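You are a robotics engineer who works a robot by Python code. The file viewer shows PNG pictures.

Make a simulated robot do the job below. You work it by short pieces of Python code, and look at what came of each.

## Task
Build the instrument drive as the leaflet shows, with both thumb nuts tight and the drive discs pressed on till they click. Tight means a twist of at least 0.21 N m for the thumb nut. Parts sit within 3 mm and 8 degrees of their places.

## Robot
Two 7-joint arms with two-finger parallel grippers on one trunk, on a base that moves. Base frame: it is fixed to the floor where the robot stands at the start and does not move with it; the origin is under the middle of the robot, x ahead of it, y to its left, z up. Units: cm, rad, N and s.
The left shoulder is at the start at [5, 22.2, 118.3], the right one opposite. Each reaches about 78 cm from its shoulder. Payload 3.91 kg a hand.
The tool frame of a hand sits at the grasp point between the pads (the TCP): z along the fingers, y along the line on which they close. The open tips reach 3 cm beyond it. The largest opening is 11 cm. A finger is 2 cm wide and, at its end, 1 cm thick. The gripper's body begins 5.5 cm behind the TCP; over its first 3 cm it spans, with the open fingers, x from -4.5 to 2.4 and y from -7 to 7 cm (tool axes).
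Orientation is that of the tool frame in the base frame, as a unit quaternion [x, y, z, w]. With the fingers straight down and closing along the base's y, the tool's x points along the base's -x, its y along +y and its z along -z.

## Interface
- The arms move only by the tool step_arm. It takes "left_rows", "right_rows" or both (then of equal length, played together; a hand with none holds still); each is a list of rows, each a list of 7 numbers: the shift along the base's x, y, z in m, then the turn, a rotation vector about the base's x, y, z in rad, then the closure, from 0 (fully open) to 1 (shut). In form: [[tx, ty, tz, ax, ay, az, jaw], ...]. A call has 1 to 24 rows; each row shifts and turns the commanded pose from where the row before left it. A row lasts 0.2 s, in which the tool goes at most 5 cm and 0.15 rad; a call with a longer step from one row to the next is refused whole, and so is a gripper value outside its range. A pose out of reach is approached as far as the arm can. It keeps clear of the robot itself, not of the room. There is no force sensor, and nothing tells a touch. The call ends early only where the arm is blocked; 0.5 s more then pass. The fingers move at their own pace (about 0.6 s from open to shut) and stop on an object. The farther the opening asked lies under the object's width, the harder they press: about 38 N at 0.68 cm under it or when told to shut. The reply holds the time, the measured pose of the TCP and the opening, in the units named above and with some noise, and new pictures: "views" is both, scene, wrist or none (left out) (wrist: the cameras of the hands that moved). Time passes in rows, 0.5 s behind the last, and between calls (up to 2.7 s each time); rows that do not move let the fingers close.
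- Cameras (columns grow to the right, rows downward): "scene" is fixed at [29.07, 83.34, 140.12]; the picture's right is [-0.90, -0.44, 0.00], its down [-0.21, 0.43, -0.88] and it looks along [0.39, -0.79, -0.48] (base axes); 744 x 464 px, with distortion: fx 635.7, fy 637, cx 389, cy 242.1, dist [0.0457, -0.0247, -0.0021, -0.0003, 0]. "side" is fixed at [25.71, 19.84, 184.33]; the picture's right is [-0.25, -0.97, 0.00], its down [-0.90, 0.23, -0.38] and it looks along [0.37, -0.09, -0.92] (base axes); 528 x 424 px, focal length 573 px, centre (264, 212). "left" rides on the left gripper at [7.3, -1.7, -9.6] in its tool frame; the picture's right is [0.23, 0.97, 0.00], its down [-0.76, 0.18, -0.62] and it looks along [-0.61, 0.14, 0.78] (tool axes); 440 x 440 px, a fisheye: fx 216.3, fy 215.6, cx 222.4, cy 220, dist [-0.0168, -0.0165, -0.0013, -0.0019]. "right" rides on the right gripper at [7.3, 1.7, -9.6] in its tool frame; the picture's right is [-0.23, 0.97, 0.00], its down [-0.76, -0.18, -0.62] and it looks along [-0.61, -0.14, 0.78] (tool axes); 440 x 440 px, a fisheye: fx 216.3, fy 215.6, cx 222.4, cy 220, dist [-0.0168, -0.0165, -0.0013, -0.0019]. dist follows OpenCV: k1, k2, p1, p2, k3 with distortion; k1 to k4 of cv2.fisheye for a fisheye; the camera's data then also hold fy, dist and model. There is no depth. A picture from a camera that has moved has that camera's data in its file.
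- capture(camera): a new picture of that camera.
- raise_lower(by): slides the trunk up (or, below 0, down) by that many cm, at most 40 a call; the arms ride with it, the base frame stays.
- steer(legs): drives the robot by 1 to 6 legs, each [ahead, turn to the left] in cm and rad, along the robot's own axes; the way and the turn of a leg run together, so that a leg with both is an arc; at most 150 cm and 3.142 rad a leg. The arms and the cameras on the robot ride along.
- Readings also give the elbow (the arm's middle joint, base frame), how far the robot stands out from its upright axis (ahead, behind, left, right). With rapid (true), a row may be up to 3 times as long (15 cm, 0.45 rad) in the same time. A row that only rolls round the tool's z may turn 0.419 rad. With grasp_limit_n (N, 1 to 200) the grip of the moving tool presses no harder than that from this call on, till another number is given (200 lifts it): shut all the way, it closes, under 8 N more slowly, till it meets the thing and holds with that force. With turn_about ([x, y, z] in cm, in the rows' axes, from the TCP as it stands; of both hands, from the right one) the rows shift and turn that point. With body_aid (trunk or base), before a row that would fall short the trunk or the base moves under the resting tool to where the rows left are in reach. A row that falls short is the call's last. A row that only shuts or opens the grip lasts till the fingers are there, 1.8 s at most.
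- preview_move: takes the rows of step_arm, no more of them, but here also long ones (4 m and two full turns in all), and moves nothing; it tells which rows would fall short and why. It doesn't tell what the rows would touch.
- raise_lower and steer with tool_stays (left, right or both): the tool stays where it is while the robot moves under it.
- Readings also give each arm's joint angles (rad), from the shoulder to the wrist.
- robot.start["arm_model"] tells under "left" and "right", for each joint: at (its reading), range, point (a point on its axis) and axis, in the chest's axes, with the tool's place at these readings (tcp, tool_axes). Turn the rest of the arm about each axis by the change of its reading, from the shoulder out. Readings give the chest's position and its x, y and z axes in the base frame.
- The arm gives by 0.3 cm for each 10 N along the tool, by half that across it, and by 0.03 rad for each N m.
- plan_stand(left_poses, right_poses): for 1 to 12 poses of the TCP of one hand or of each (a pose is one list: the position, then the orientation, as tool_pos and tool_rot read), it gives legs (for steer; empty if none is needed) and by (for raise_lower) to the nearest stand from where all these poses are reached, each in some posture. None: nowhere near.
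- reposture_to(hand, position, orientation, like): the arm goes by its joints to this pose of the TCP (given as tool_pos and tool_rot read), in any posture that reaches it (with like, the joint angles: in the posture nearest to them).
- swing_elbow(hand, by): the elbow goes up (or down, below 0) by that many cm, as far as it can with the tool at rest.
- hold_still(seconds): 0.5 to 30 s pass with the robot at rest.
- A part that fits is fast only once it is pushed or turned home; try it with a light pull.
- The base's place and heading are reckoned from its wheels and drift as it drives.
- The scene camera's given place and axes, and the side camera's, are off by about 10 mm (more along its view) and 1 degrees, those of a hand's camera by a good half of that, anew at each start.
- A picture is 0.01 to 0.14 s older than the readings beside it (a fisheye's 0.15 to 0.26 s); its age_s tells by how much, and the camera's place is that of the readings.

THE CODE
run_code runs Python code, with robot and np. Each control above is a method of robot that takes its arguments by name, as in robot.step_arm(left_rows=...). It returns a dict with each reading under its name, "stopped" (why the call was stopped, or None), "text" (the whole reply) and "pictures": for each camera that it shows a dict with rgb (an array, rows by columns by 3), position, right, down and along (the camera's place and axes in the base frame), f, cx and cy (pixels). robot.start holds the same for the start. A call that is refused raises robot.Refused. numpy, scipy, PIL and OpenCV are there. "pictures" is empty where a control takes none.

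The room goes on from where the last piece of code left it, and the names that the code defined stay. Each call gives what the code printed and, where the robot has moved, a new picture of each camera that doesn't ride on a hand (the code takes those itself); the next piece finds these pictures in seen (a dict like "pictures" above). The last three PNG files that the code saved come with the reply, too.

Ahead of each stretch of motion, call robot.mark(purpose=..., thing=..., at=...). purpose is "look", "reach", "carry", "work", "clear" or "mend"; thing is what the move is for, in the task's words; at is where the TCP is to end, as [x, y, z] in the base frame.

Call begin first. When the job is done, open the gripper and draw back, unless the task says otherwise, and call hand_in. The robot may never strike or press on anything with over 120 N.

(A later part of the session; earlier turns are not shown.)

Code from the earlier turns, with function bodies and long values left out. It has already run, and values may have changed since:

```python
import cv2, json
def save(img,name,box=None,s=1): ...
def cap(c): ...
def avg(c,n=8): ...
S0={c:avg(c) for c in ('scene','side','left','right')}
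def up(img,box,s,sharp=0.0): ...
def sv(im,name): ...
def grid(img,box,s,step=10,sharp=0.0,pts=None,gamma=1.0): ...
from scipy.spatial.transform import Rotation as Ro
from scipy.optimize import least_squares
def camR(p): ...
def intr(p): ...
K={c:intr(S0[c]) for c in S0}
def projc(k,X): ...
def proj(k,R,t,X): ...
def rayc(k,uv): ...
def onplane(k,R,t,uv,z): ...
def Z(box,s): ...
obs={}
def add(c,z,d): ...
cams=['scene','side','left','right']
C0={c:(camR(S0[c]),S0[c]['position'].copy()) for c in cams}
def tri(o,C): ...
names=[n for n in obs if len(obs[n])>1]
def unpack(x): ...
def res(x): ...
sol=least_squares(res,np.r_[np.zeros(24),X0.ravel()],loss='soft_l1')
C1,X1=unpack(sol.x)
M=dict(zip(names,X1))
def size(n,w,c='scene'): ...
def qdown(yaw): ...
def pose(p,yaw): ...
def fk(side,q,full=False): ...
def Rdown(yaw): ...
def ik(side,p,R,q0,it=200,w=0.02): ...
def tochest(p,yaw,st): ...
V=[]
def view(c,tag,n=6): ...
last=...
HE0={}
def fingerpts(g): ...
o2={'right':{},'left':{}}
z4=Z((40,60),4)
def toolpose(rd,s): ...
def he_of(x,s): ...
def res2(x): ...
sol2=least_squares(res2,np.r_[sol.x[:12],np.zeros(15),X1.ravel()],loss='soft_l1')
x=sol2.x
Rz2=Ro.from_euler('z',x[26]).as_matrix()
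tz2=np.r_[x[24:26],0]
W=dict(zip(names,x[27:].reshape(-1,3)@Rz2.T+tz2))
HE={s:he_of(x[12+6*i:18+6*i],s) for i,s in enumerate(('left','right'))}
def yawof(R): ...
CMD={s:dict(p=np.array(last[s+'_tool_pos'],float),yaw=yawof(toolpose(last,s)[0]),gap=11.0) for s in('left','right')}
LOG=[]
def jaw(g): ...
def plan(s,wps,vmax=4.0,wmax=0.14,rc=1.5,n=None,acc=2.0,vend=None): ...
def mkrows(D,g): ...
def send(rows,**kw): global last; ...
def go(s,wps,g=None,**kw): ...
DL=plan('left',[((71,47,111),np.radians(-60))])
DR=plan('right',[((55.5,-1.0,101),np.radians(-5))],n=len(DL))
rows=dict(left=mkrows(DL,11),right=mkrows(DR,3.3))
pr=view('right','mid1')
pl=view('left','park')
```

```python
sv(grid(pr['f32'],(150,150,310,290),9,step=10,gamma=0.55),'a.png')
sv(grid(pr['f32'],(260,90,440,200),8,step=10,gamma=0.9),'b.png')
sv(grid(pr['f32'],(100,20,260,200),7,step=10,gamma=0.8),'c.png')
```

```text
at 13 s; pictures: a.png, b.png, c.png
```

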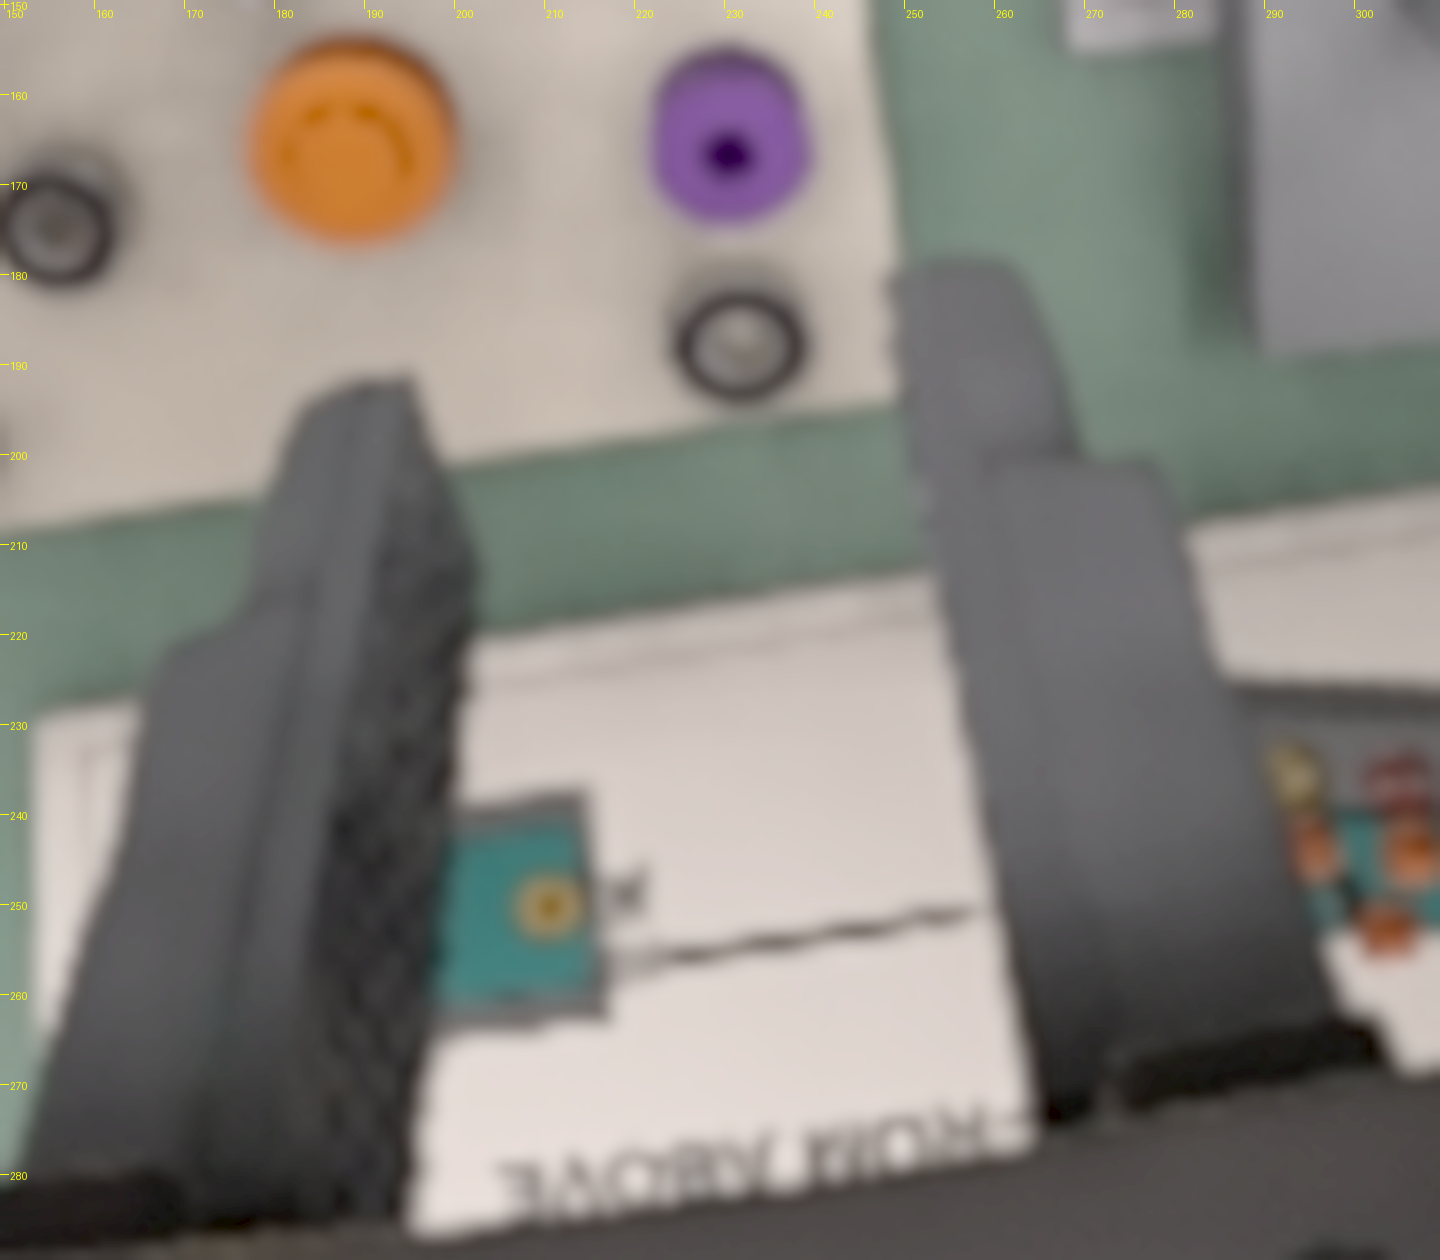

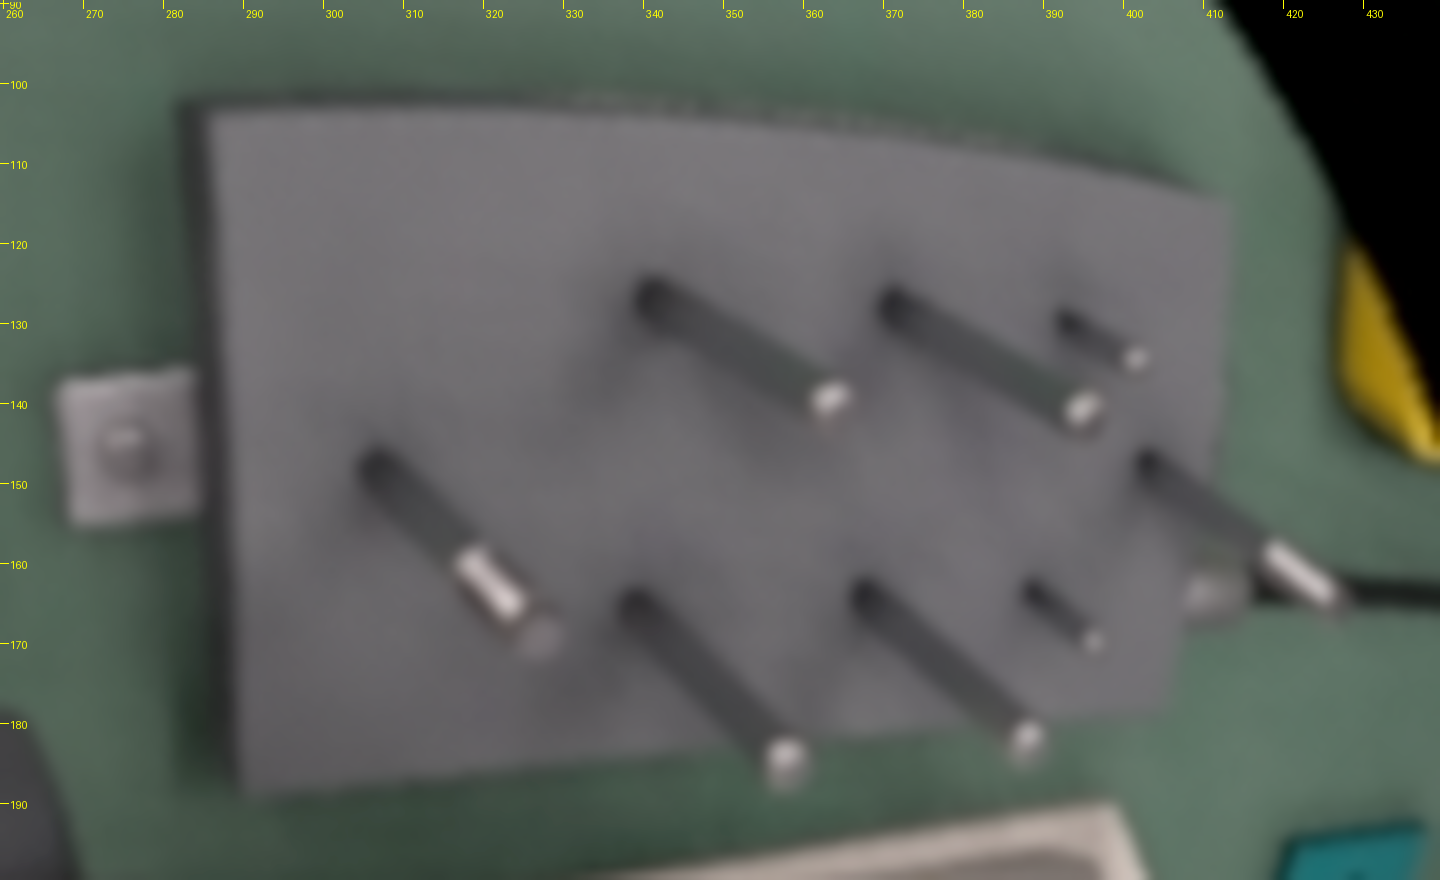

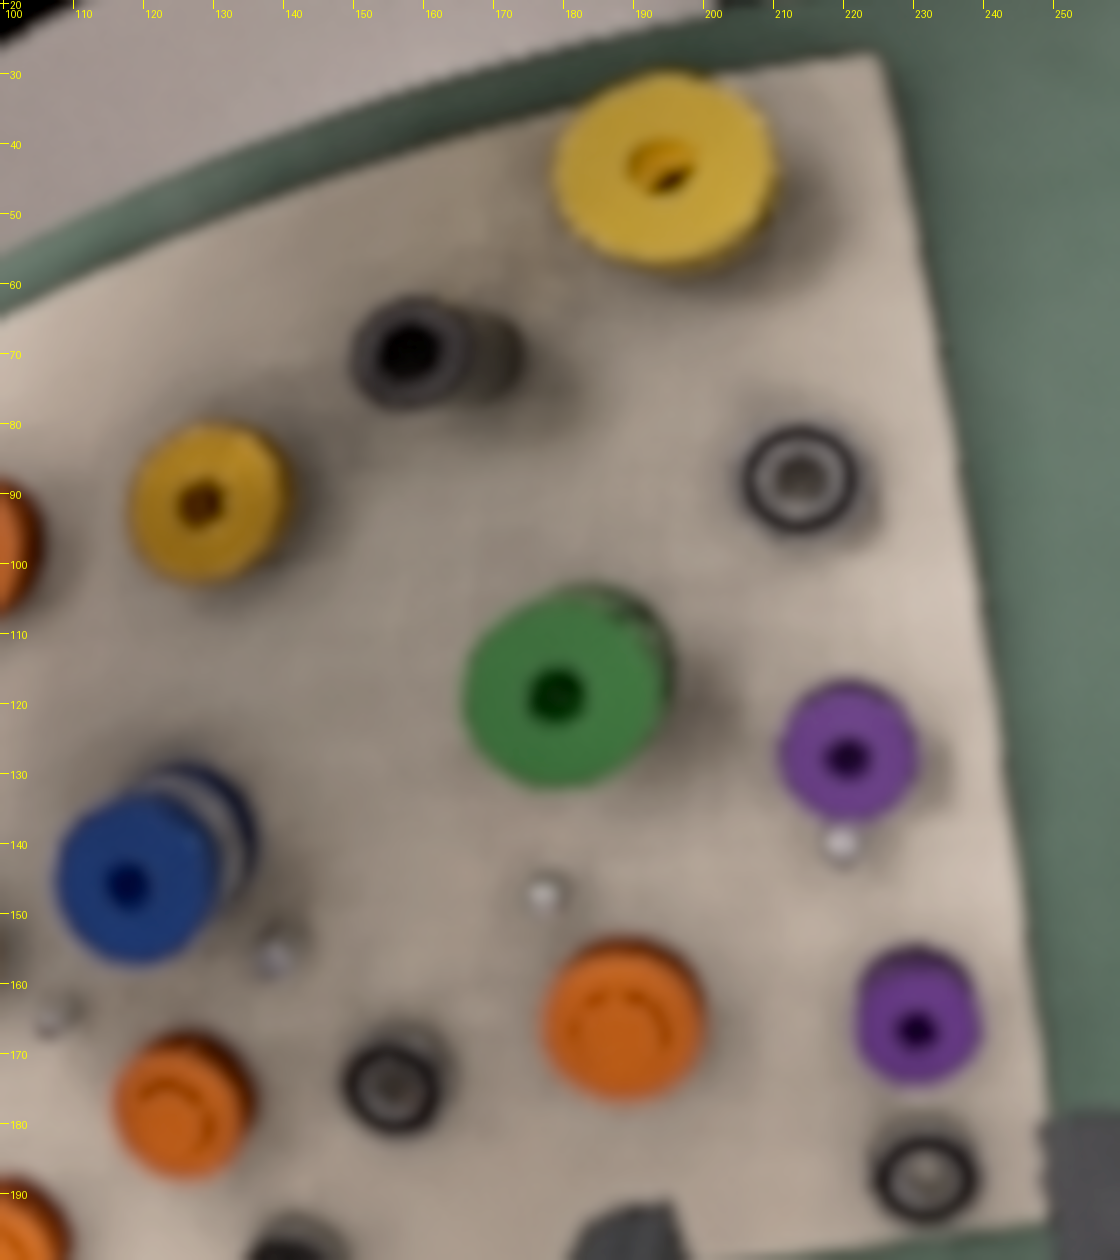

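```python
A1=np.hstack([grid(S0['right']['f32'],(125,190,170,240),12,gamma=0.5),grid(V[0]['f32'],(290,160,335,210),12,gamma=0.5)])
A2=np.hstack([grid(V[0]['f32'],(125,190,170,240),12,gamma=0.5),grid(S0['right']['f32'],(290,160,335,210),12,gamma=0.5)])
sv(np.vstack([A1,A2]),'a.png')
A1=np.hstack([grid(V[1]['f32'],(110,155,155,205),12,gamma=0.5),grid(V[1]['f32'],(280,190,325,240),12,gamma=0.5)])
A2=np.hstack([grid(V[3]['f32'],(110,155,155,205),12,gamma=0.5),grid(V[3]['f32'],(280,190,325,240),12,gamma=0.5)])
sv(np.vstack([A1,A2]),'b.png')
```

```text
at 13 s; pictures: a.png, b.png
```

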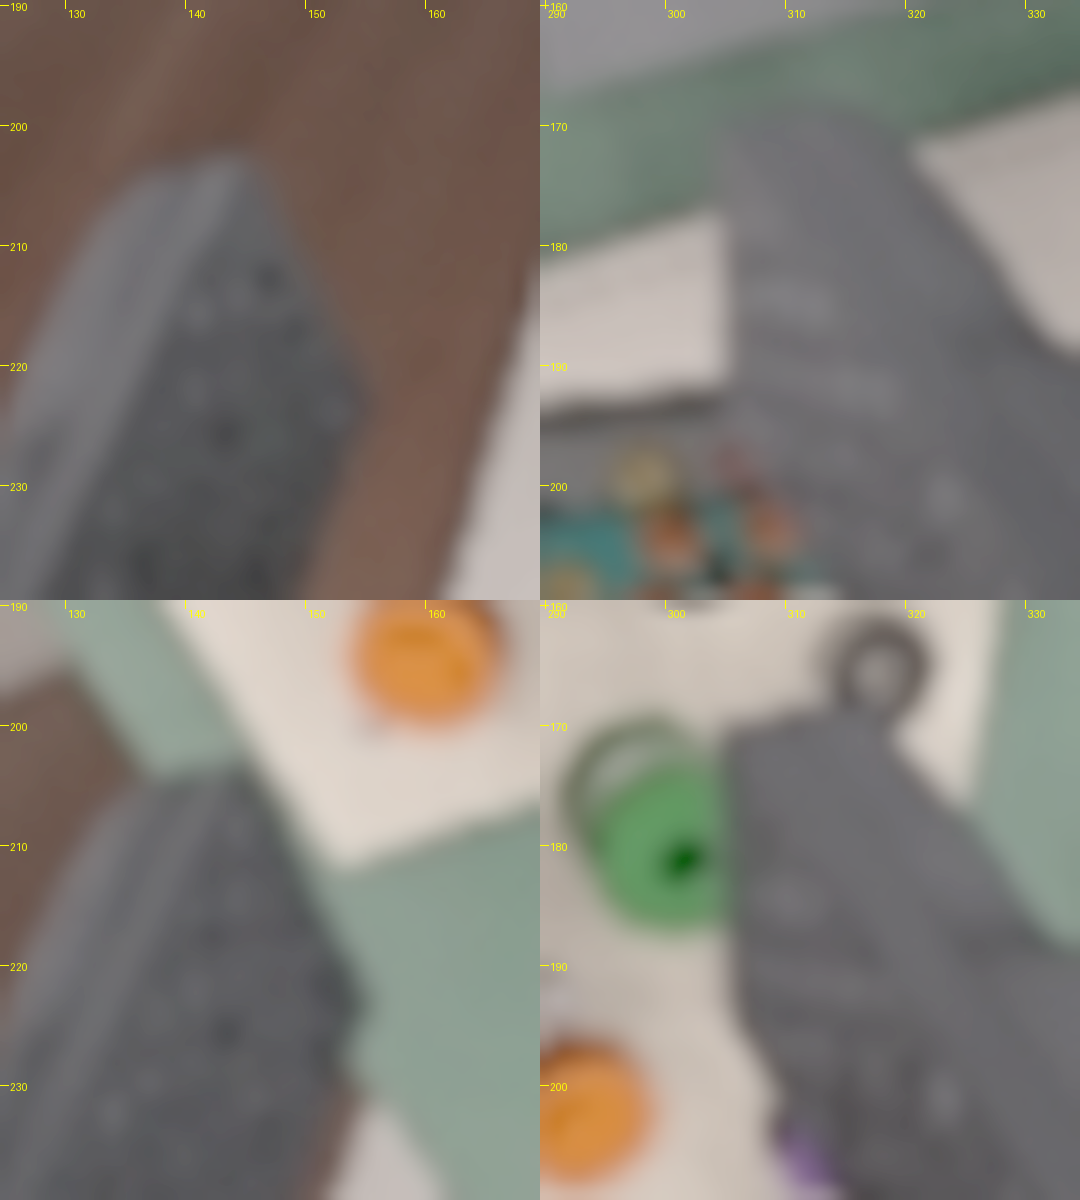

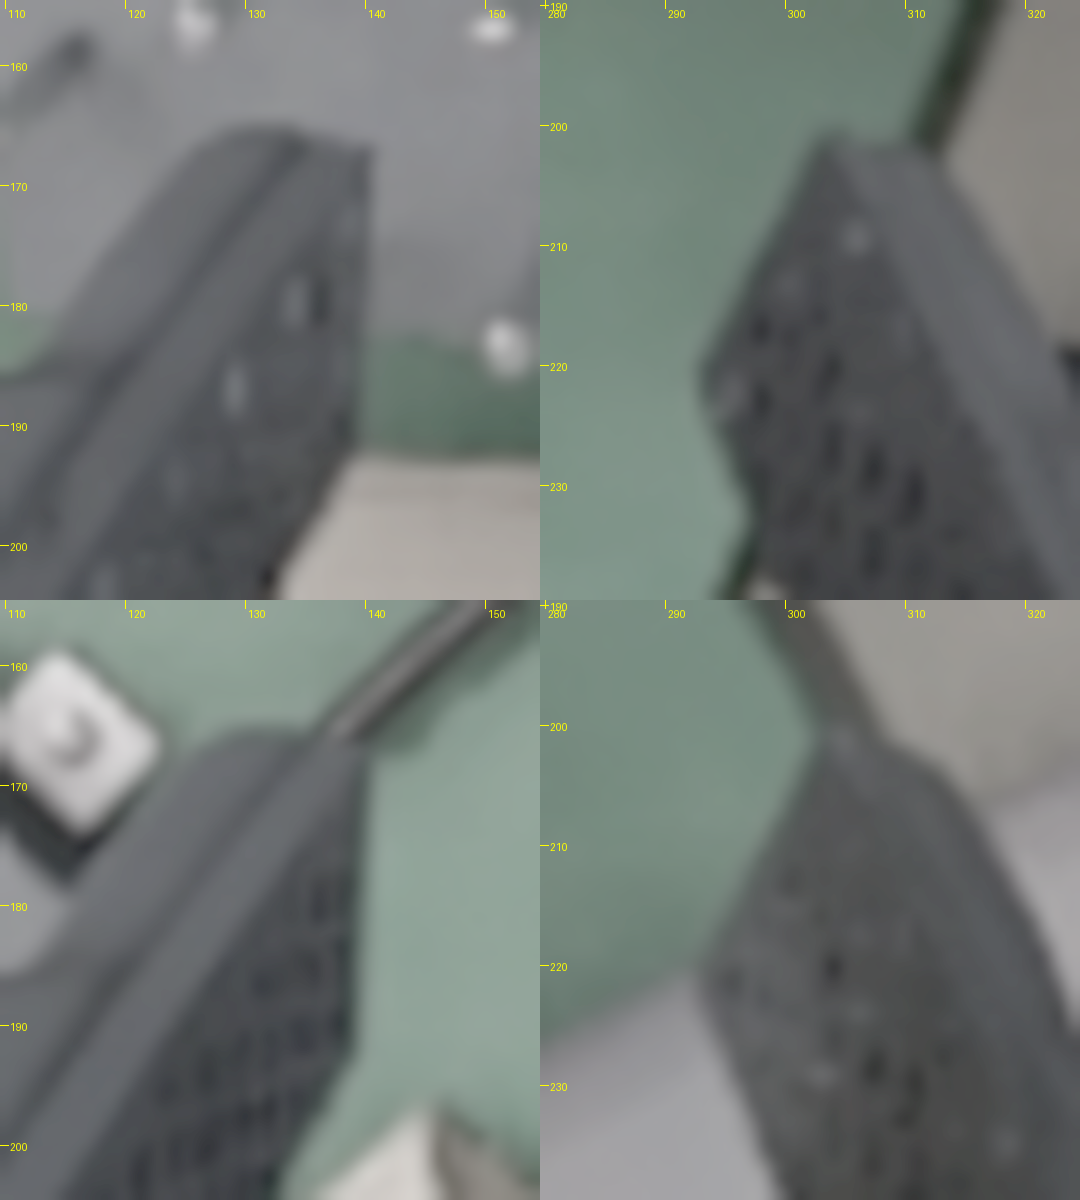

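```python
from scipy.ndimage import map_coordinates, spline_filter
PR={};PRI={}
def par(n,v,s): PR[n]=float(v);PRI[n]=(float(v),s)
cb=(W['bBL']+W['bFL']+W['bBR']+W['bFR'])/4; uu=W['bBL']+W['bFL']-W['bBR']-W['bFR']; yb=np.arctan2(-uu[0],uu[1])
par('tz',85.5,1);par('bx',cb[0],1);par('by',cb[1],1);par('byaw',yb,.05);par('bhx',5.38,.3);par('bhy',10.4,.3);par('bh',1.94,.3)
par('su',8.17,.2);par('sv',2.6,.2);par('su1',1.17,.2);par('su2',-3.62,.2);par('iu',5.38,.2);par('iv',2.6,.2);par('pv0',0,.05);par('pu0',0,.05)
par('r_sh',.36,.05);par('r_st',.36,.05);par('r_ip',.27,.05);par('h_sh',5.3,.2);par('h_st',5.7,.2);par('h_ip',2.3,.2)
cm=(W['mBL']+W['mFL']+W['mBR']+W['mFR'])/4; um=W['mBL']+W['mFL']-W['mBR']-W['mFR']
par('mx',cm[0],1);par('my',cm[1],1);par('myaw',np.arctan2(-um[0],um[1]),.05);par('mhx',10.75,.5);par('mhy',np.linalg.norm(um)/4,.5);par('mh',.55,.2)
TYP=dict(id1='id',id2='id',be1='be',be2='be',be3='be',be4='be',sp1='sp',sp2='sp',red='ca',blue='ca',green='ca',yellow='ca',nut1='nu',nut2='nu',d1='di',d2='di',d3='di',d4='di')
for t,(r_,h_,rh) in dict(id=(1.06,1.42,.32),be=(1.08,.88,.42),sp=(.87,3.66,.45),ca=(1.5,2.62,.42),nu=(1.35,1.45,.4),di=(1.37,1.15,.7)).items():
    par('r_'+t,r_,.1);par('h_'+t,h_,.2);par('rh_'+t,rh,.1)
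par('r_be_o',.92,.1);par('r_be_i',.66,.1)
for n in TYP: par(n+'x',W[n][0],.5);par(n+'y',W[n][1],.5)
cc=(W['cvH5']+W['cvH0'])/2;aa=W['cvH5']-W['cvH0']
par('cx',cc[0],1);par('cy',cc[1],1);par('cyaw',np.arctan2(-aa[0],aa[1]),.05);par('chx',3.79,.2);par('chy',9.73,.2);par('ch',.42,.15);par('crh',.48,.1);par('ku',-1.23,.2);par('kr',.7,.1);par('kh',1.9,.2)
for c_ in cams: par('bias_'+c_,0,.3)
for s in('left','right'):
    h=sol2.x[12:18] if s=='left' else sol2.x[18:24]
    for i in range(6): par(f'he_{s}{i}',0,0.008 if i<3 else 0.45);PR[f'he_{s}{i}']=h[i]
par('fw',.95,.1)
def loc(P,pre,a,b):
    y=P[pre+'yaw'];return P[pre+'x']+np.cos(y)*a-np.sin(y)*b,P[pre+'y']+np.sin(y)*a+np.cos(y)*b
def pinloc(P,n):
    a,b={'sL':(0,P['su']),'sR':(0,-P['su']),'sFL':(-P['sv'],P['su1']),'sBL':(P['sv'],P['su1']),'sFR':(-P['sv'],P['su2']),'sBR':(P['sv'],P['su2']),'iF':(-P['iv'],P['iu']),'iB':(P['iv'],P['iu'])}[n]
    return a,b
PINS=dict(sL='st',sR='st',sFL='sh',sBL='sh',sFR='sh',sBR='sh',iF='ip',iB='ip')
def pinxy(P,n):
    a,b=pinloc(P,n); return loc(P,'b',a+P['pv0'],b+P['pu0'])
def bz(P): return P['tz']+P['bh']
def mz(P): return P['tz']+P['mh']
PRIM={}  # name -> (kind, fn, mode)
PRIM['base']=('box',lambda P:[P['bx'],P['by'],P['byaw'],P['bhx'],P['bhy'],P['tz'],bz(P)],'T')
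PRIM['mat']=('box',lambda P:[P['mx'],P['my'],P['myaw'],P['mhx'],P['mhy'],P['tz'],mz(P)],'T')
for n,t in PINS.items(): PRIM[n]=('cyl',lambda P,n=n,t=t:[*pinxy(P,n),0,P['r_'+t],P['r_'+t],bz(P),bz(P)+P['h_'+t]],'SB')
def addpart(key,t,xy,z0):
    mode=dict(id='TB',be='',sp='TSB',ca='TB',nu='T',di='TB')[t]
    PRIM[key]=('cyl',lambda P:[*xy(P),0,P['r_'+t],P['r_'+t],z0(P),z0(P)+P['h_'+t]],mode);ks=[key]
    def disc(sfx,rn):
        PRIM[key+sfx]=('disc',lambda P:[*xy(P),0,P[rn],P[rn],z0(P)+P['h_'+t],z0(P)+P['h_'+t]],'T');ks.append(key+sfx)
    if t=='be': disc('_o','r_be_o');disc('_i','r_be_i')
    elif t!='di': disc('_h','rh_'+t)
    return ks
GR={}
for n,t in TYP.items(): GR[n]=addpart(n,t,lambda P,n=n:(P[n+'x'],P[n+'y']),mz)
def addcover(key,pre,z0):
    PRIM[key]=('box',lambda P:[P[pre+'x'],P[pre+'y'],P[pre+'yaw'],P['chx'],P['chy'],z0(P),z0(P)+P['ch']],'T');ks=[key]
    for n in ('sL','sR','sFL','sBL','sFR','sBR'):
        PRIM[key+n]=('disc',lambda P,n=n:[*loc(P,pre,*pinloc(P,n)),0,P['crh'],P['crh'],z0(P)+P['ch'],z0(P)+P['ch']],'T');ks.append(key+n)
    PRIM[key+'knob']=('cyl',lambda P:[*loc(P,pre,0,P['ku']),0,P['kr'],P['kr'],z0(P)+P['ch'],z0(P)+P['ch']+P['kh']],'TSB');ks.append(key+'knob')
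    return ks
GR['cover']=addcover('cover','c',lambda P:P['tz'])
Cside=(Ro.from_rotvec(sol2.x[6:9]).as_matrix()@C0['side'][0],C0['side'][1]+sol2.x[9:12]); Cside=(Rz2@Cside[0],Rz2@Cside[1]+tz2)
Cscene=(Ro.from_rotvec(sol2.x[0:3]).as_matrix()@C0['scene'][0],C0['scene'][1]+sol2.x[3:6]); Cscene=(Rz2@Cscene[0],Rz2@Cscene[1]+tz2)
PEG=onplane(K['side'],*Cside,[(434.4,212.3),(439.5,238.4),(413.0,240.1),(385.9,242.4),(358.6,244),(331.3,246.1)],86.7)[:,:2];print(PEG)
for i,p in enumerate(PEG): PRIM[f'peg{i}']=('cyl',lambda P,p=p:[p[0],p[1],0,.33,.33,mz(P),mz(P)+1.0],'')
FIX=['base','mat']+list(PINS)+[f'peg{i}' for i in range(6)]
STATE={n:GR[n] for n in GR}
def active(): return FIX+[k for n in STATE for k in STATE[n]]
def primvals(P,keys): return np.array([PRIM[k][1](P) for k in keys],float)
def pts3(pv,abh):
    c,s=np.cos(pv[:,2]),np.sin(pv[:,2]);a=pv[:,3]*abh[:,0];b=pv[:,4]*abh[:,1]
    return np.stack([pv[:,0]+c*a-s*b,pv[:,1]+s*a+c*b,pv[:,5]+abh[:,2]*(pv[:,6]-pv[:,5])],1)
def slab(o,d,lo,hi):
    with np.errstate(divide='ignore',invalid='ignore'):
        t1=(lo-o)/d;t2=(hi-o)/d
    return np.minimum(t1,t2),np.maximum(t1,t2)
def hit(kind,pv,t,X,grow=0.0,eps=0.06):
    d=X-t;L=np.linalg.norm(d,axis=1);d=d/L[:,None]
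    a0,a1=slab(t[2],d[:,2],pv[5]-grow,pv[6]+grow)
    if kind=='cyl':
        o=t[:2]-pv[:2];A=(d[:,:2]**2).sum(1)+1e-12;B=d[:,:2]@o;Cc=o@o-(pv[3]+grow)**2;D=B*B-A*Cc
        ok=D>0;sq=np.sqrt(np.maximum(D,0));b0=np.where(ok,(-B-sq)/A,1e9);b1=np.where(ok,(-B+sq)/A,-1e9)
    else:
        c,s=np.cos(pv[2]),np.sin(pv[2]);R2=np.array([[c,s],[-s,c]]);o=R2@(t[:2]-pv[:2]);dd=d[:,:2]@R2.T
        x0,x1=slab(o[0],dd[:,0],-pv[3]-grow,pv[3]+grow);y0_,y1_=slab(o[1],dd[:,1],-pv[4]-grow,pv[4]+grow);b0=np.maximum(x0,y0_);b1=np.minimum(x1,y1_)
    lo=np.maximum(a0,b0);hi=np.minimum(a1,b1)
    return (lo<hi)&(lo<L-eps)&(hi>0),(lo<hi)&(hi>0)
def he(P,s): return he_of(np.array([P[f'he_{s}{i}'] for i in range(6)]),s)
def fingermask(P,s,g,grow=2):
    Rh,th=he(P,s);m=np.zeros((440,440),np.uint8)
    def hull(xs,ys,zs):
        pts=np.array([[x,y,z] for x in np.linspace(*xs,3) for y in np.linspace(*ys,3) for z in np.linspace(*zs,5)])
        cv2.fillConvexPoly(m,cv2.convexHull(np.round(proj(K[s],Rh,th,pts)).astype(np.int32)),1)
    for sg in(1,-1):
        hull((-1,1),(sg*g/2,sg*(g/2+1.05)),(0.5,3.05));hull((-1,1.05),(sg*g/2,sg*(g/2+1.85)),(-4,1.0))
    if s=='right': poly=[(0,283),(80,280),(200,280),(260,267),(300,258),(360,240),(440,230),(440,440),(0,440)]
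    else: poly=[(0,225),(70,232),(140,258),(190,270),(260,284),(370,282),(440,283),(440,440),(0,440)]
    cv2.fillPoly(m,[np.array(poly,np.int32)],1)
    yy,xx=np.mgrid[:440,:440];m[np.hypot(xx-222.4,yy-220)>218]=1
    return cv2.dilate(m,np.ones((2*grow+1,2*grow+1),np.uint8))
def gensamples(vw,P,keys=None,sp=2.0):
    R,t=vw['R'],vw['t'];k=K[vw['cam']];allk=vw['keys'];keys=keys or allk
    PV=dict(zip(allk,primvals(P,allk)));out=[];tan=[];kk=[]
    for key in keys:
        kind,_,mode=PRIM[key];pv=PV[key]
        if not mode: continue
        dist=np.linalg.norm(np.r_[pv[:2],pv[6]]-t);ppc=k['fx']/dist;S=[];T=[]
        if kind=='box':
            for ax in(0,1):
                n=int(min(2*pv[4-ax]*ppc/sp/1.5,60))+2
                for sg in(-1,1):
                    for w in np.linspace(-1,1,n+2)[1:-1]:
                        S.append([sg,w,1] if ax==0 else [w,sg,1]);T.append([0,1e-3,0] if ax==0 else [1e-3,0,0])
        else:
            o=t[:2]-pv[:2];D=np.linalg.norm(o);az=np.arctan2(o[1],o[0]);n=int(np.clip(2*np.pi*pv[3]*ppc/sp,8,60))
            half=np.arccos(min(1,pv[3]/D)) if D>pv[3] else 0
            for ph in np.arange(n)*2*np.pi/n:
                if 'T' in mode: S.append([np.cos(ph+az),np.sin(ph+az),1]);T.append([-1e-3*np.sin(ph+az),1e-3*np.cos(ph+az),0])
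                if 'B' in mode and np.cos(ph)>np.cos(half*0.85) and half>0.6: S.append([np.cos(ph+az),np.sin(ph+az),0]);T.append([-1e-3*np.sin(ph+az),1e-3*np.cos(ph+az),0])
            if 'S' in mode and half>0.6:
                Lp=(pv[6]-pv[5])*ppc*D/dist;n=int(Lp/sp)
                top=0.62 if key in('sL','sR') else 0.88
                for sg in(-1,1):
                    for h in np.linspace(0.08,top,n) if n>=2 else []:
                        S.append([np.cos(az+sg*half),np.sin(az+sg*half),h]);T.append([0,0,1e-3])
        out+=S;tan+=T;kk+=[key]*len(S)
    S=np.array(out,float);T=np.array(tan);kk=np.array(kk);pv=np.array([PV[a] for a in kk])
    X=pts3(pv,S);uv=proj(k,R,t,X);tg=proj(k,R,t,pts3(pv,S+T))-uv;tg/=np.linalg.norm(tg,axis=1,keepdims=True)+1e-15
    nr=np.stack([tg[:,1],-tg[:,0]],1);H,Wd=vw['f32'].shape[:2]
    ok=(uv[:,0]>4)&(uv[:,1]>4)&(uv[:,0]<Wd-5)&(uv[:,1]<H-5)&(((X-t)@R[:,2])>0)
    px=np.linalg.norm(X-t,axis=1).mean()/k['fx']
    for key in allk:
        kind=PRIM[key][0]
        if kind=='disc': continue
        own=np.array([a==key or (a.startswith(key) and PRIM[a][0]=='disc') for a in kk])
        hh,_=hit(kind,PV[key],t,X)
        ok&=~(hh&~own)
        if kind=='cyl':
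            g=2.0*np.linalg.norm(np.r_[PV[key][:2],PV[key][6]]-t)/k['fx']
            _,big=hit(kind,PV[key],t,X,grow=g);pv2=PV[key].copy();pv2[3]=max(pv2[3]-g,0.01);_,small=hit(kind,pv2,t,X)
            hb,_=hit(kind,PV[key],t,X,grow=g,eps=g*2)
            ok&=~((big&~small)&~own)&~(hb&~own&~small)
    if 'mask' in vw: ok&=vw['mask'][np.clip(uv[:,1].round().astype(int),0,H-1),np.clip(uv[:,0].round().astype(int),0,Wd-1)]==0
    return kk[ok],S[ok],uv[ok],nr[ok]
def measure(vw,P,w=2.0,keys=None,thr=2.0):
    kk,S,uv,nr=gensamples(vw,P,keys)
    if 'spl' not in vw: vw['spl']=[spline_filter(cv2.GaussianBlur(vw['f32'][:,:,i],(0,0),0.5),3) for i in range(3)]
    ss=np.arange(-w-0.5,w+0.51,0.25);tg=np.stack([-nr[:,1],nr[:,0]],1);prof=0
    for o in(-0.6,0,0.6):
        Q=uv[:,None,:]+ss[None,:,None]*nr[:,None,:]+o*tg[:,None,:]
        prof=prof+np.stack([map_coordinates(c,[Q[...,1],Q[...,0]],order=3,prefilter=False,mode='nearest') for c in vw['spl']],-1)/3
    G=(prof[:,2:]-prof[:,:-2])/0.5;s2=ss[1:-1];mag=np.linalg.norm(G,axis=2)/np.sqrt(3)
    ismax=np.zeros_like(mag,bool);ismax[:,1:-1]=(mag[:,1:-1]>=mag[:,:-2])&(mag[:,1:-1]>mag[:,2:])
    sc=np.where(ismax,mag*np.exp(-0.5*(s2/(0.7*w))**2),0);j=sc.argmax(1);ar=np.arange(len(j));j=np.clip(j,1,len(s2)-2)
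    m0,m1,m2=mag[ar,j-1],mag[ar,j],mag[ar,j+1];off=s2[j]+0.25*np.clip(0.5*(m0-m2)/(m0-2*m1+m2-1e-9),-1,1)
    ok=(sc.max(1)>0)&(m1>thr);pol=G[ar,j].mean(1)/(m1+1e-9)
    return dict(k=kk[ok],S=S[ok],uv=(uv+off[:,None]*nr)[ok],n=nr[ok],sig=np.sqrt(0.25**2+(1.6/m1[ok])**2),pol=pol[ok])
def eres(vw,P,R,t,PVd=None):
    m=vw['m']
    if 'uk' not in m: m['uk'],m['inv']=np.unique(m['k'],return_inverse=True)
    pv=(primvals(P,m['uk']) if PVd is None else np.array([PVd[a] for a in m['uk']]))[m['inv']]
    return (((proj(K[vw['cam']],R,t,pts3(pv,m['S']))-m['uv'])*m['n']).sum(1)+P['bias_'+vw['cam']]*m['pol'])/m['sig']
def show(vw,P,box,s,name,gamma=0.8,meas=False):
    kk,S,uv,nr=gensamples(vw,P,sp=1.2);im=grid(vw['f32'],box,s,step=20,gamma=gamma)
    for p in uv: cv2.circle(im,(int(round((p[0]-box[0]+.5)*s-.5)),int(round((p[1]-box[1]+.5)*s-.5))),1,(0,255,255),-1)
    if meas:
        for p in vw['m']['uv']: cv2.circle(im,(int(round((p[0]-box[0]+.5)*s-.5)),int(round((p[1]-box[1]+.5)*s-.5))),1,(255,0,0),-1)
    if name: sv(im,name)
    return im
def fusedtool(rd,s):
    Rt,tt=toolpose(rd,s);return Rt,tt
def prep(vw,pre=False):
    s=vw['cam'];vw['keys']=active();Rt,tt=fusedtool(vw['rd'],s)
    if pre: Rt,tt=Rz2@Rt,Rz2@tt+tz2
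    vw['Rt'],vw['tt']=Rt,tt;vw['sp']=(0.003,0.08) if not pre else (0.01,0.6)
    Rh,th=he(PR,s);vw['R']=Rt@Rh;vw['t']=Rt@th+tt;vw['mask']=fingermask(PR,s,vw['rd'][s+'_finger_gap'])
for vw in V: prep(vw)
for c_ in('left','right'): S0[c_].update(cam=c_,tag='start',rd=robot.start);prep(S0[c_],True)
for c_,Cc in(('scene',Cscene),('side',Cside)): S0[c_].update(cam=c_,tag='start',R=Cc[0],t=Cc[1],keys=active())
mk=np.zeros((424,528),np.uint8);mk[268:308,451:]=1;S0['side']['mask']=mk
show(V[2],PR,(40,20,440,230),3.5,'a.png');show(S0['scene'],PR,(320,200,620,390),5,'b.png')
im=V[2]['rgb'].copy();im[V[2]['mask']>0,2]=255;im2=V[3]['rgb'].copy();im2[V[3]['mask']>0,2]=255;save(np.hstack([im,im2]),'c.png',None,1.6)
```

```text
[[ 56.803 -21.733]
 [ 51.73  -20.836]
 [ 52.563 -16.019]
 [ 53.31  -11.075]
 [ 54.19   -6.159]
 [ 54.975  -1.232]]
at 13 s; pictures: a.png, b.png, c.png
```

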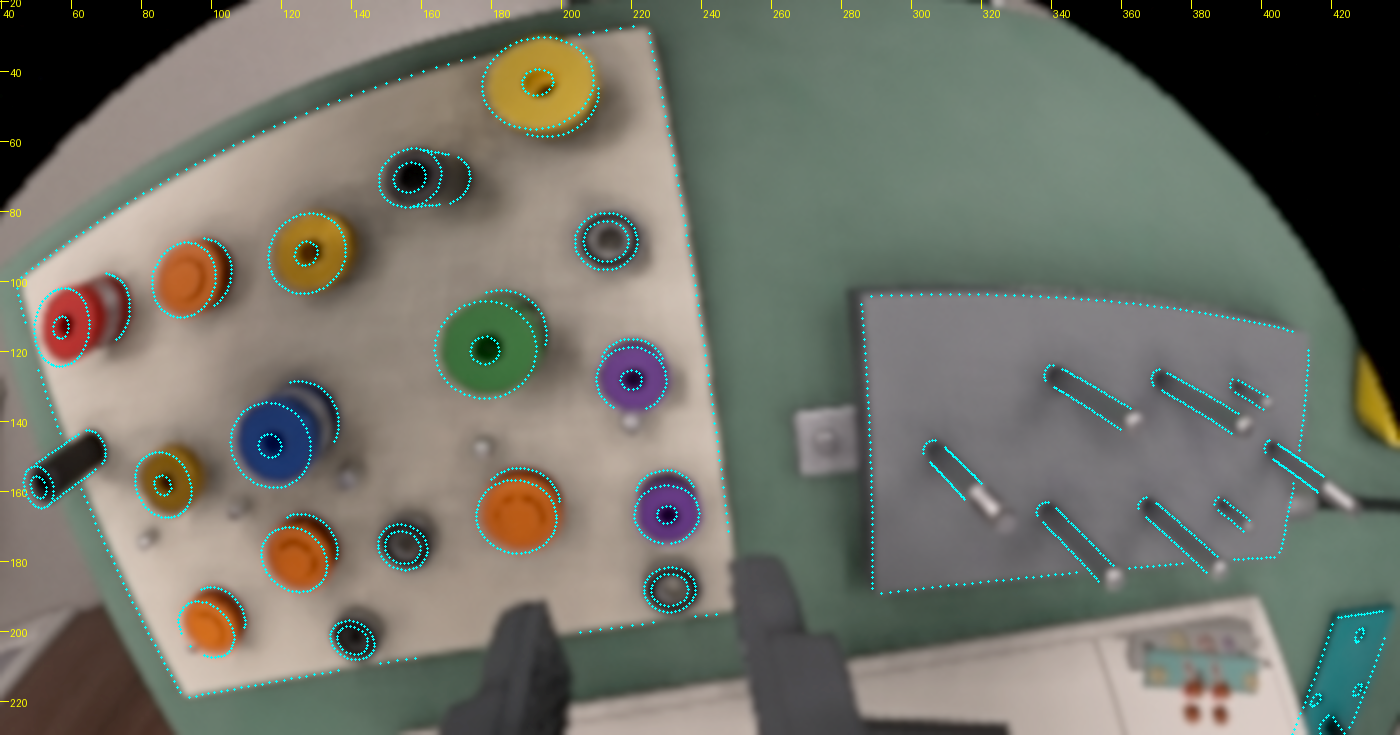

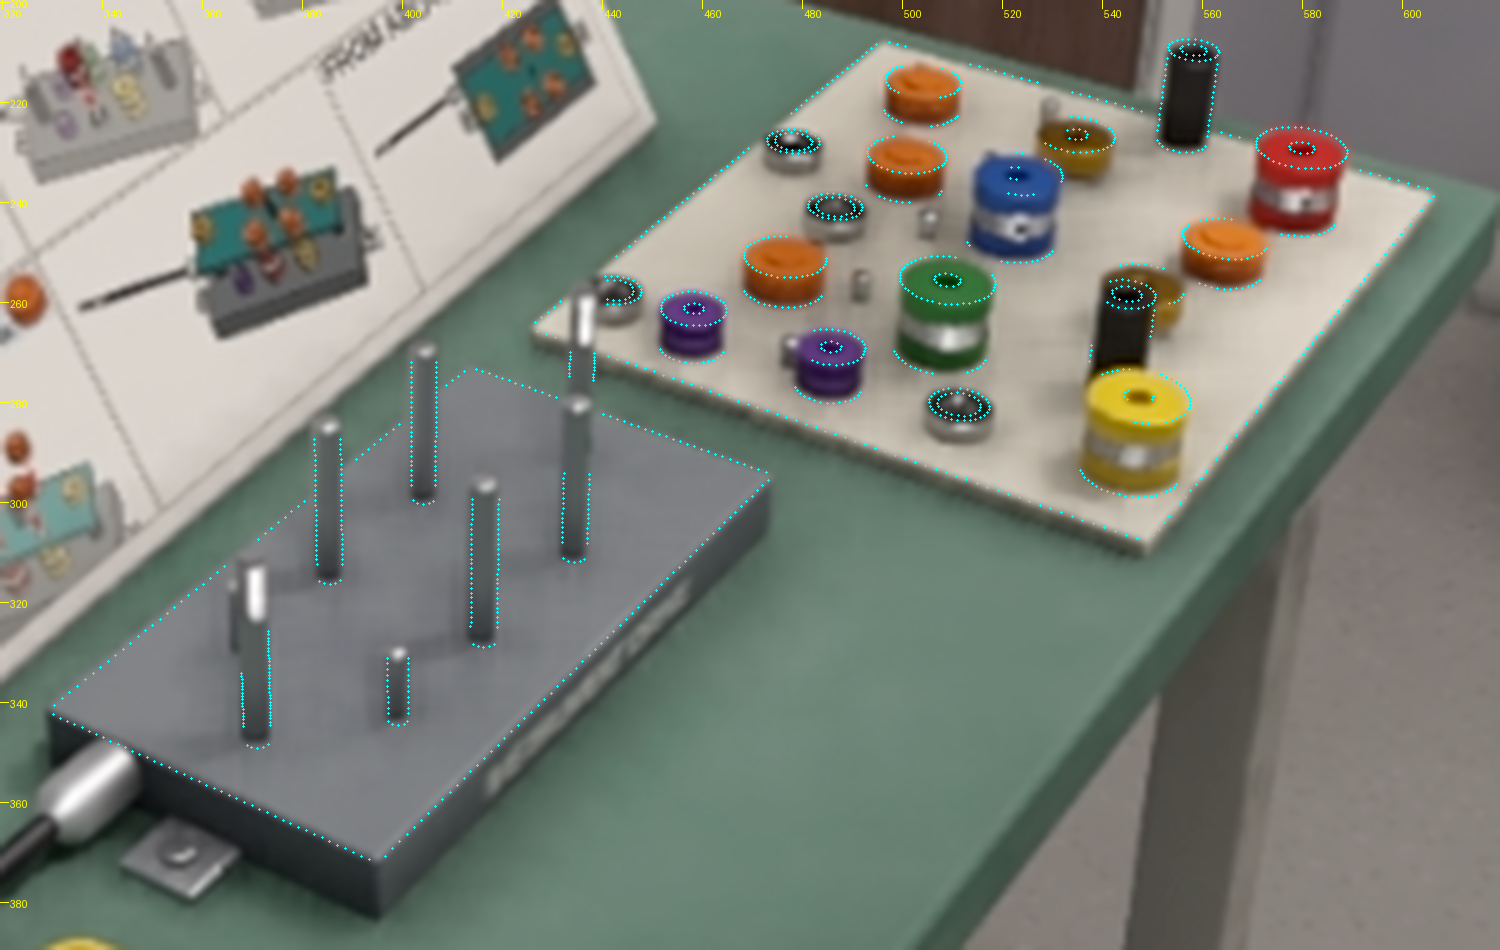

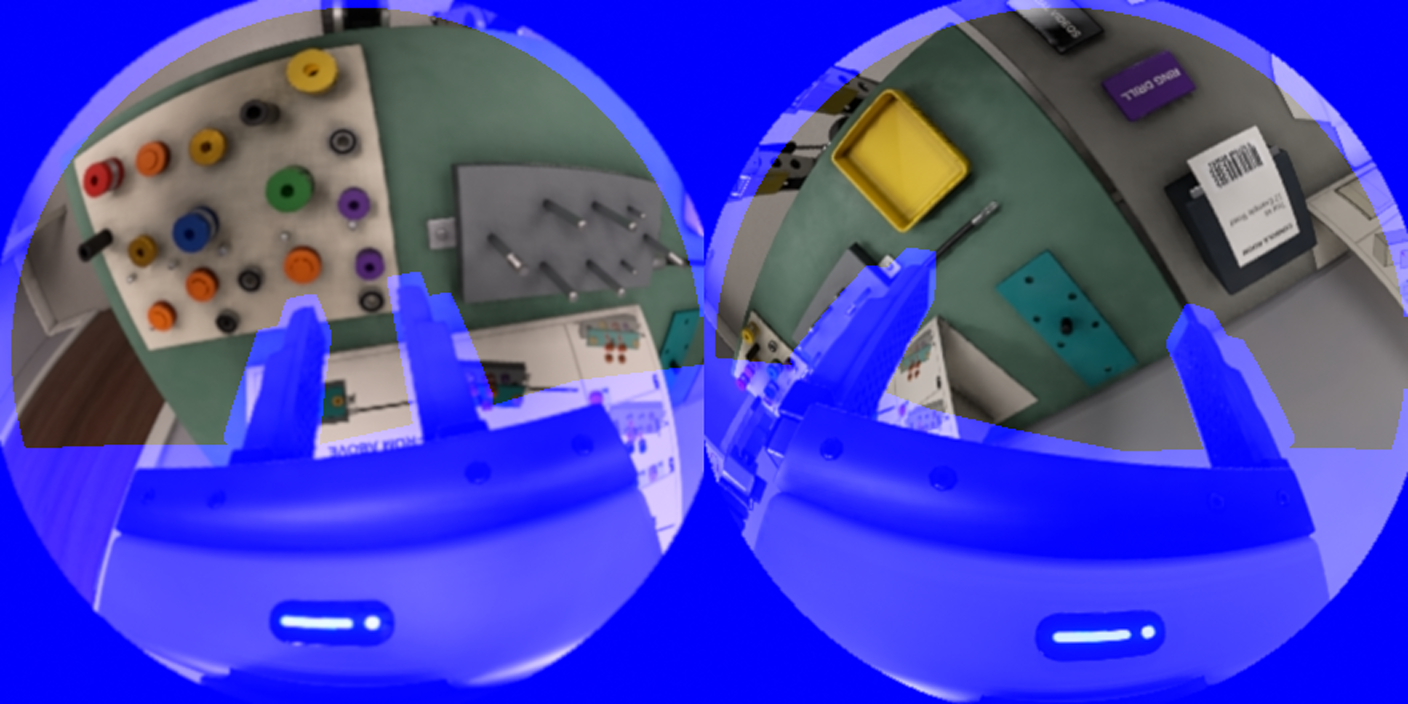

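```python
FOBS={'right':[(10.97,1,-1,145.4,202.3),(10.97,-1,-1,155.7,223.3),(10.97,1,1,304.6,170.2),(10.97,-1,1,305.6,194.2),(3.34,1,-1,195.1,190.8),(3.34,-1,-1,202.8,212.5),(3.34,1,1,248.2,179.6)],
      'left':[(11,1,-1,140.8,166.6),(11,-1,-1,139.2,192),(11,1,1,302.8,200),(11,-1,1,292.4,222)]}
par('ztip',2.8,.3);par('gofs',0,.05)
def fres(P):
    r=[]
    for s,o in FOBS.items():
        o=np.array(o);X=np.stack([o[:,1]*P['fw'],o[:,2]*(o[:,0]+P['gofs'])/2,0*o[:,0]+P['ztip']],1)
        r.append(((proj(K[s],*he(P,s),X)-o[:,3:])/0.5).ravel())
    return np.concatenate(r)
def pres(vw,P,R,t):
    if vw['cam'] in('scene','side'):
        Cc=Cscene if vw['cam']=='scene' else Cside
        return np.r_[Ro.from_matrix(R@Cc[0].T).as_rotvec()/0.03,(t-Cc[1])/2]
    Rh,th=he(P,vw['cam']);Rt=R@Rh.T;tt=t-Rt@th
    return np.r_[Ro.from_matrix(Rt@vw['Rt'].T).as_rotvec()/vw['sp'][0],(tt-vw['tt'])/vw['sp'][1]]
EW=0.45   # edge samples are correlated: down-weight
def BA(views,free,iters=3,ws=(2.5,1.5,1.2),verbose=True,keys=None,fingers=True):
    free=list(free);nf=len(free);N=nf+6*len(views)
    for w in ws:
        for vw in views: vw['m']=measure(vw,PR,w,keys=keys)
        allk=sorted({k for vw in views for k in vw['m']['k']})
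        for it in range(iters):
            H=np.zeros((N,N));g=np.zeros(N)
            PV0=primvals(PR,allk);PVd=dict(zip(allk,PV0));idx={k:i for i,k in enumerate(allk)}
            Ps=[]
            for n in free:
                P=dict(PR);P[n]+=1e-5;Ps.append(P)
            dPV=np.array([(primvals(P,allk)-PV0)/1e-5 for P in Ps]).reshape(nf,len(allk),7)
            for i,vw in enumerate(views):
                R,t=vw['R'],vw['t'];m=vw['m'];e0=eres(vw,PR,R,t,PVd);p0=pres(vw,PR,R,t)
                Je=np.zeros((len(e0),nf+6));Jp=np.zeros((6,nf+6))
                ki=np.array([idx[a] for a in m['uk']])[m['inv']]
                for j in range(7):
                    if nf==0: break
                    dj=np.eye(7)[j]*1e-5;de=(eres(vw,PR,R,t,{a:PVd[a]+dj for a in m['uk']})-e0)/1e-5
                    Je[:,:nf]+=de[:,None]*dPV[:,ki,j].T
                for j,n in enumerate(free):
                    if n=='bias_'+vw['cam']: Je[:,j]=m['pol']/m['sig']
                    if n.startswith('he_'+vw['cam']): Jp[:,j]=(pres(vw,Ps[j],R,t)-p0)/1e-5
                for j in range(6):
                    d=np.eye(6)[j]*1e-5;R2=Ro.from_rotvec(d[:3]).as_matrix()@R
                    Je[:,nf+j]=(eres(vw,PR,R2,t+d[3:],PVd)-e0)/1e-5;Jp[:,nf+j]=(pres(vw,PR,R2,t+d[3:])-p0)/1e-5
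                wt=EW**2/(1+(e0/1.3)**2);ii=np.r_[np.arange(nf),nf+6*i+np.arange(6)]
                H[np.ix_(ii,ii)]+=Je.T@(Je*wt[:,None])+Jp.T@Jp;g[ii]+=Je.T@(wt*e0)+Jp.T@p0
            if nf:
                if fingers:
                    f0=fres(PR);Jf=np.array([(fres(P)-f0)/1e-5 if (n[:3]=='he_' or n in('fw','ztip','gofs')) else 0*f0 for n,P in zip(free,Ps)]).T
                    H[:nf,:nf]+=Jf.T@Jf;g[:nf]+=Jf.T@f0
                for j,n in enumerate(free): H[j,j]+=1/PRI[n][1]**2;g[j]+=(PR[n]-PRI[n][0])/PRI[n][1]**2
            dx=-np.linalg.solve(H,g)
            for j,n in enumerate(free): PR[n]+=dx[j]
            for i,vw in enumerate(views):
                d=dx[nf+6*i:nf+6*i+6];vw['R']=Ro.from_rotvec(d[:3]).as_matrix()@vw['R'];vw['t']=vw['t']+d[3:]
    Cov=np.linalg.inv(H);SD=dict(zip(free,np.sqrt(np.diag(Cov))))
    if verbose:
        for vw in views:
            e=eres(vw,PR,vw['R'],vw['t'])*vw['m']['sig'];p=pres(vw,PR,vw['R'],vw['t'])
            sp=vw.get('sp',(0.03,2))
            print(vw['cam'],vw['tag'],len(e),'mad px %.2f'%(1.48*np.median(np.abs(e))),'dR',(p[:3]*sp[0]).round(4),'dt',(p[3:]*sp[1]).round(2))
    return SD,Cov
import time;t0=time.time()
ALLV=[S0[c_] for c_ in cams]+V
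SD,Cov=BA(ALLV,list(PR));print(time.time()-t0)
print(' '.join(f'{n}={PR[n]:.3f}({SD[n]:.3f})' for n in PR));print(fres(PR)*0.5)
show(V[2],PR,(40,20,440,230),3.5,'a.png');show(S0['scene'],PR,(320,200,620,390),5,'b.png')
```

```text
scene start 1202 mad px 0.22 dR [-0.002  0.002  0.003] dt [-0.42  0.27 -0.16]
side start 1108 mad px 0.19 dR [0.005 0.009 0.005] dt [ 0.46 -0.54  0.65]
left start 465 mad px 0.24 dR [-0.     0.006 -0.004] dt [ 0.22 -0.06  0.24]
right start 681 mad px 0.24 dR [0.001 0.003 0.003] dt [ 0.09 -0.06  0.1 ]
right stand 1041 mad px 0.24 dR [ 0.001 -0.001 -0.001] dt [ 0.02 -0.02 -0.01]
left stand 740 mad px 0.22 dR [ 0.002 -0.    -0.003] dt [ 0.09  0.09 -0.08]
right mid1 1472 mad px 0.25 dR [-0.     0.002  0.   ] dt [-0.03 -0.01  0.05]
left park 300 mad px 0.19 dR [-0.003  0.001  0.008] dt [-0.01 -0.03  0.04]
4.448573350906372
tz=85.313(0.248) bx=59.477(0.054) by=16.334(0.045) byaw=-0.158(0.002) bhx=5.415(0.012) bhy=10.436(0.020) bh=1.946(0.112) su=8.181(0.017) sv=2.587(0.007) su1=1.217(0.014) su2=-3.583(0.015) iu=5.430(0.025) iv=2.607(0.018) pv0=0.065(0.010) pu0=0.020(0.013) r_sh=0.391(0.006) r_st=0.399(0.008) r_ip=0.287(0.013) h_sh=5.301(0.200) h_st=5.700(0.200) h_ip=2.300(0.200) mx=50.575(0.064) my=-10.726(0.065) myaw=-0.158(0.002) mhx=10.745(0.021) mhy=12.763(0.026) mh=0.556(0.114) r_id=1.063(0.008) h_id=1.348(0.024) rh_id=0.319(0.013) r_be=1.080(0.100) h_be=0.817(0.019) rh_be=0.420(0.100) r_sp=0.832(0.008) h_sp=3.560(0.028) rh_sp=0.447(0.015) r_ca=1.466(0.005) h_ca=2.540(0.017) rh_ca=0.412(0.009) r_nu=1.352(0.009) h_nu=1.387(0.028) rh_nu=0.383(0.014) r_di=1.352(0.006) h_di=1.120(0.019) rh_di=0.700(0.100) r_be_o=0.969(0.008) r_be_i=0.960(0.008) id1x=58.074(0.058) id1y=-1.070(0.053) id2x=53.259(0.056) id2y=-0.679(0.053) be1x=61.182(0.061) be1y=-1.872(0.055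) be2x=59.136(0.070) be2y=-14.260(0.071) be3x=56.257(0.064) be3y=-10.323(0.064) be4x=48.799(0.056) be4y=0.047(0.053) sp1x=46.907(0.075) sp1y=-21.708(0.083) sp2x=44.867(0.059) sp2y=-4.022(0.058) redx=42.222(0.072) redy=-17.929(0.078) bluex=50.503(0.064) bluey=-12.073(0.066) greenx=50.619(0.058) greeny=-4.231(0.056) yellowx=43.434(0.057) yellowy=-0.021(0.055) nut1x=49.919(0.071) nut1y=-17.869(0.077) nut2x=45.250(0.063) nut2y=-8.586(0.064) d1x=56.169(0.075) d1y=-20.167(0.080) d2x=55.031(0.068) d2y=-14.454(0.070) d3x=56.543(0.061) d3y=-5.830(0.058) d4x=43.599(0.067) d4y=-13.254(0.070) cx=83.110(0.087) cy=36.252(0.075) cyaw=-1.731(0.002) chx=3.759(0.010) chy=9.729(0.024) ch=0.411(0.112) crh=0.446(0.010) ku=-1.192(0.027) kr=0.653(0.014) kh=1.859(0.040) bias_scene=-0.132(0.030) bias_side=0.015(0.027) bias_left=-0.090(0.024) bias_right=-0.090(0.025) he_left0=-0.002(0.003) he_left1=0.009(0.002) he_left2=-0.008(0.002) he_left3=-0.056(0.047) he_left4=-0.101(0.042) he_left5=0.297(0.214) he_right0=0.009(0.002) he_right1=-0.002(0.002) he_right2=0.002(0.002) he_right3=0.150(0.047) he_right4=-0.081(0.037) he_right5=0.037(0.215) fw=0.955(0.013) ztip=2.647(0.213) gofs=0.090(0.037)
[-0.387  0.044 -0.241 -0.453  0.018 -0.389 -0.201  0.092  0.61  -0.336  0.957  0.748 -0.735  0.223 -0.447 -0.232  0.109 -0.522  0.35   0.942 -0.235 -0.391]
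at 13 s; pictures: a.png, b.png
```

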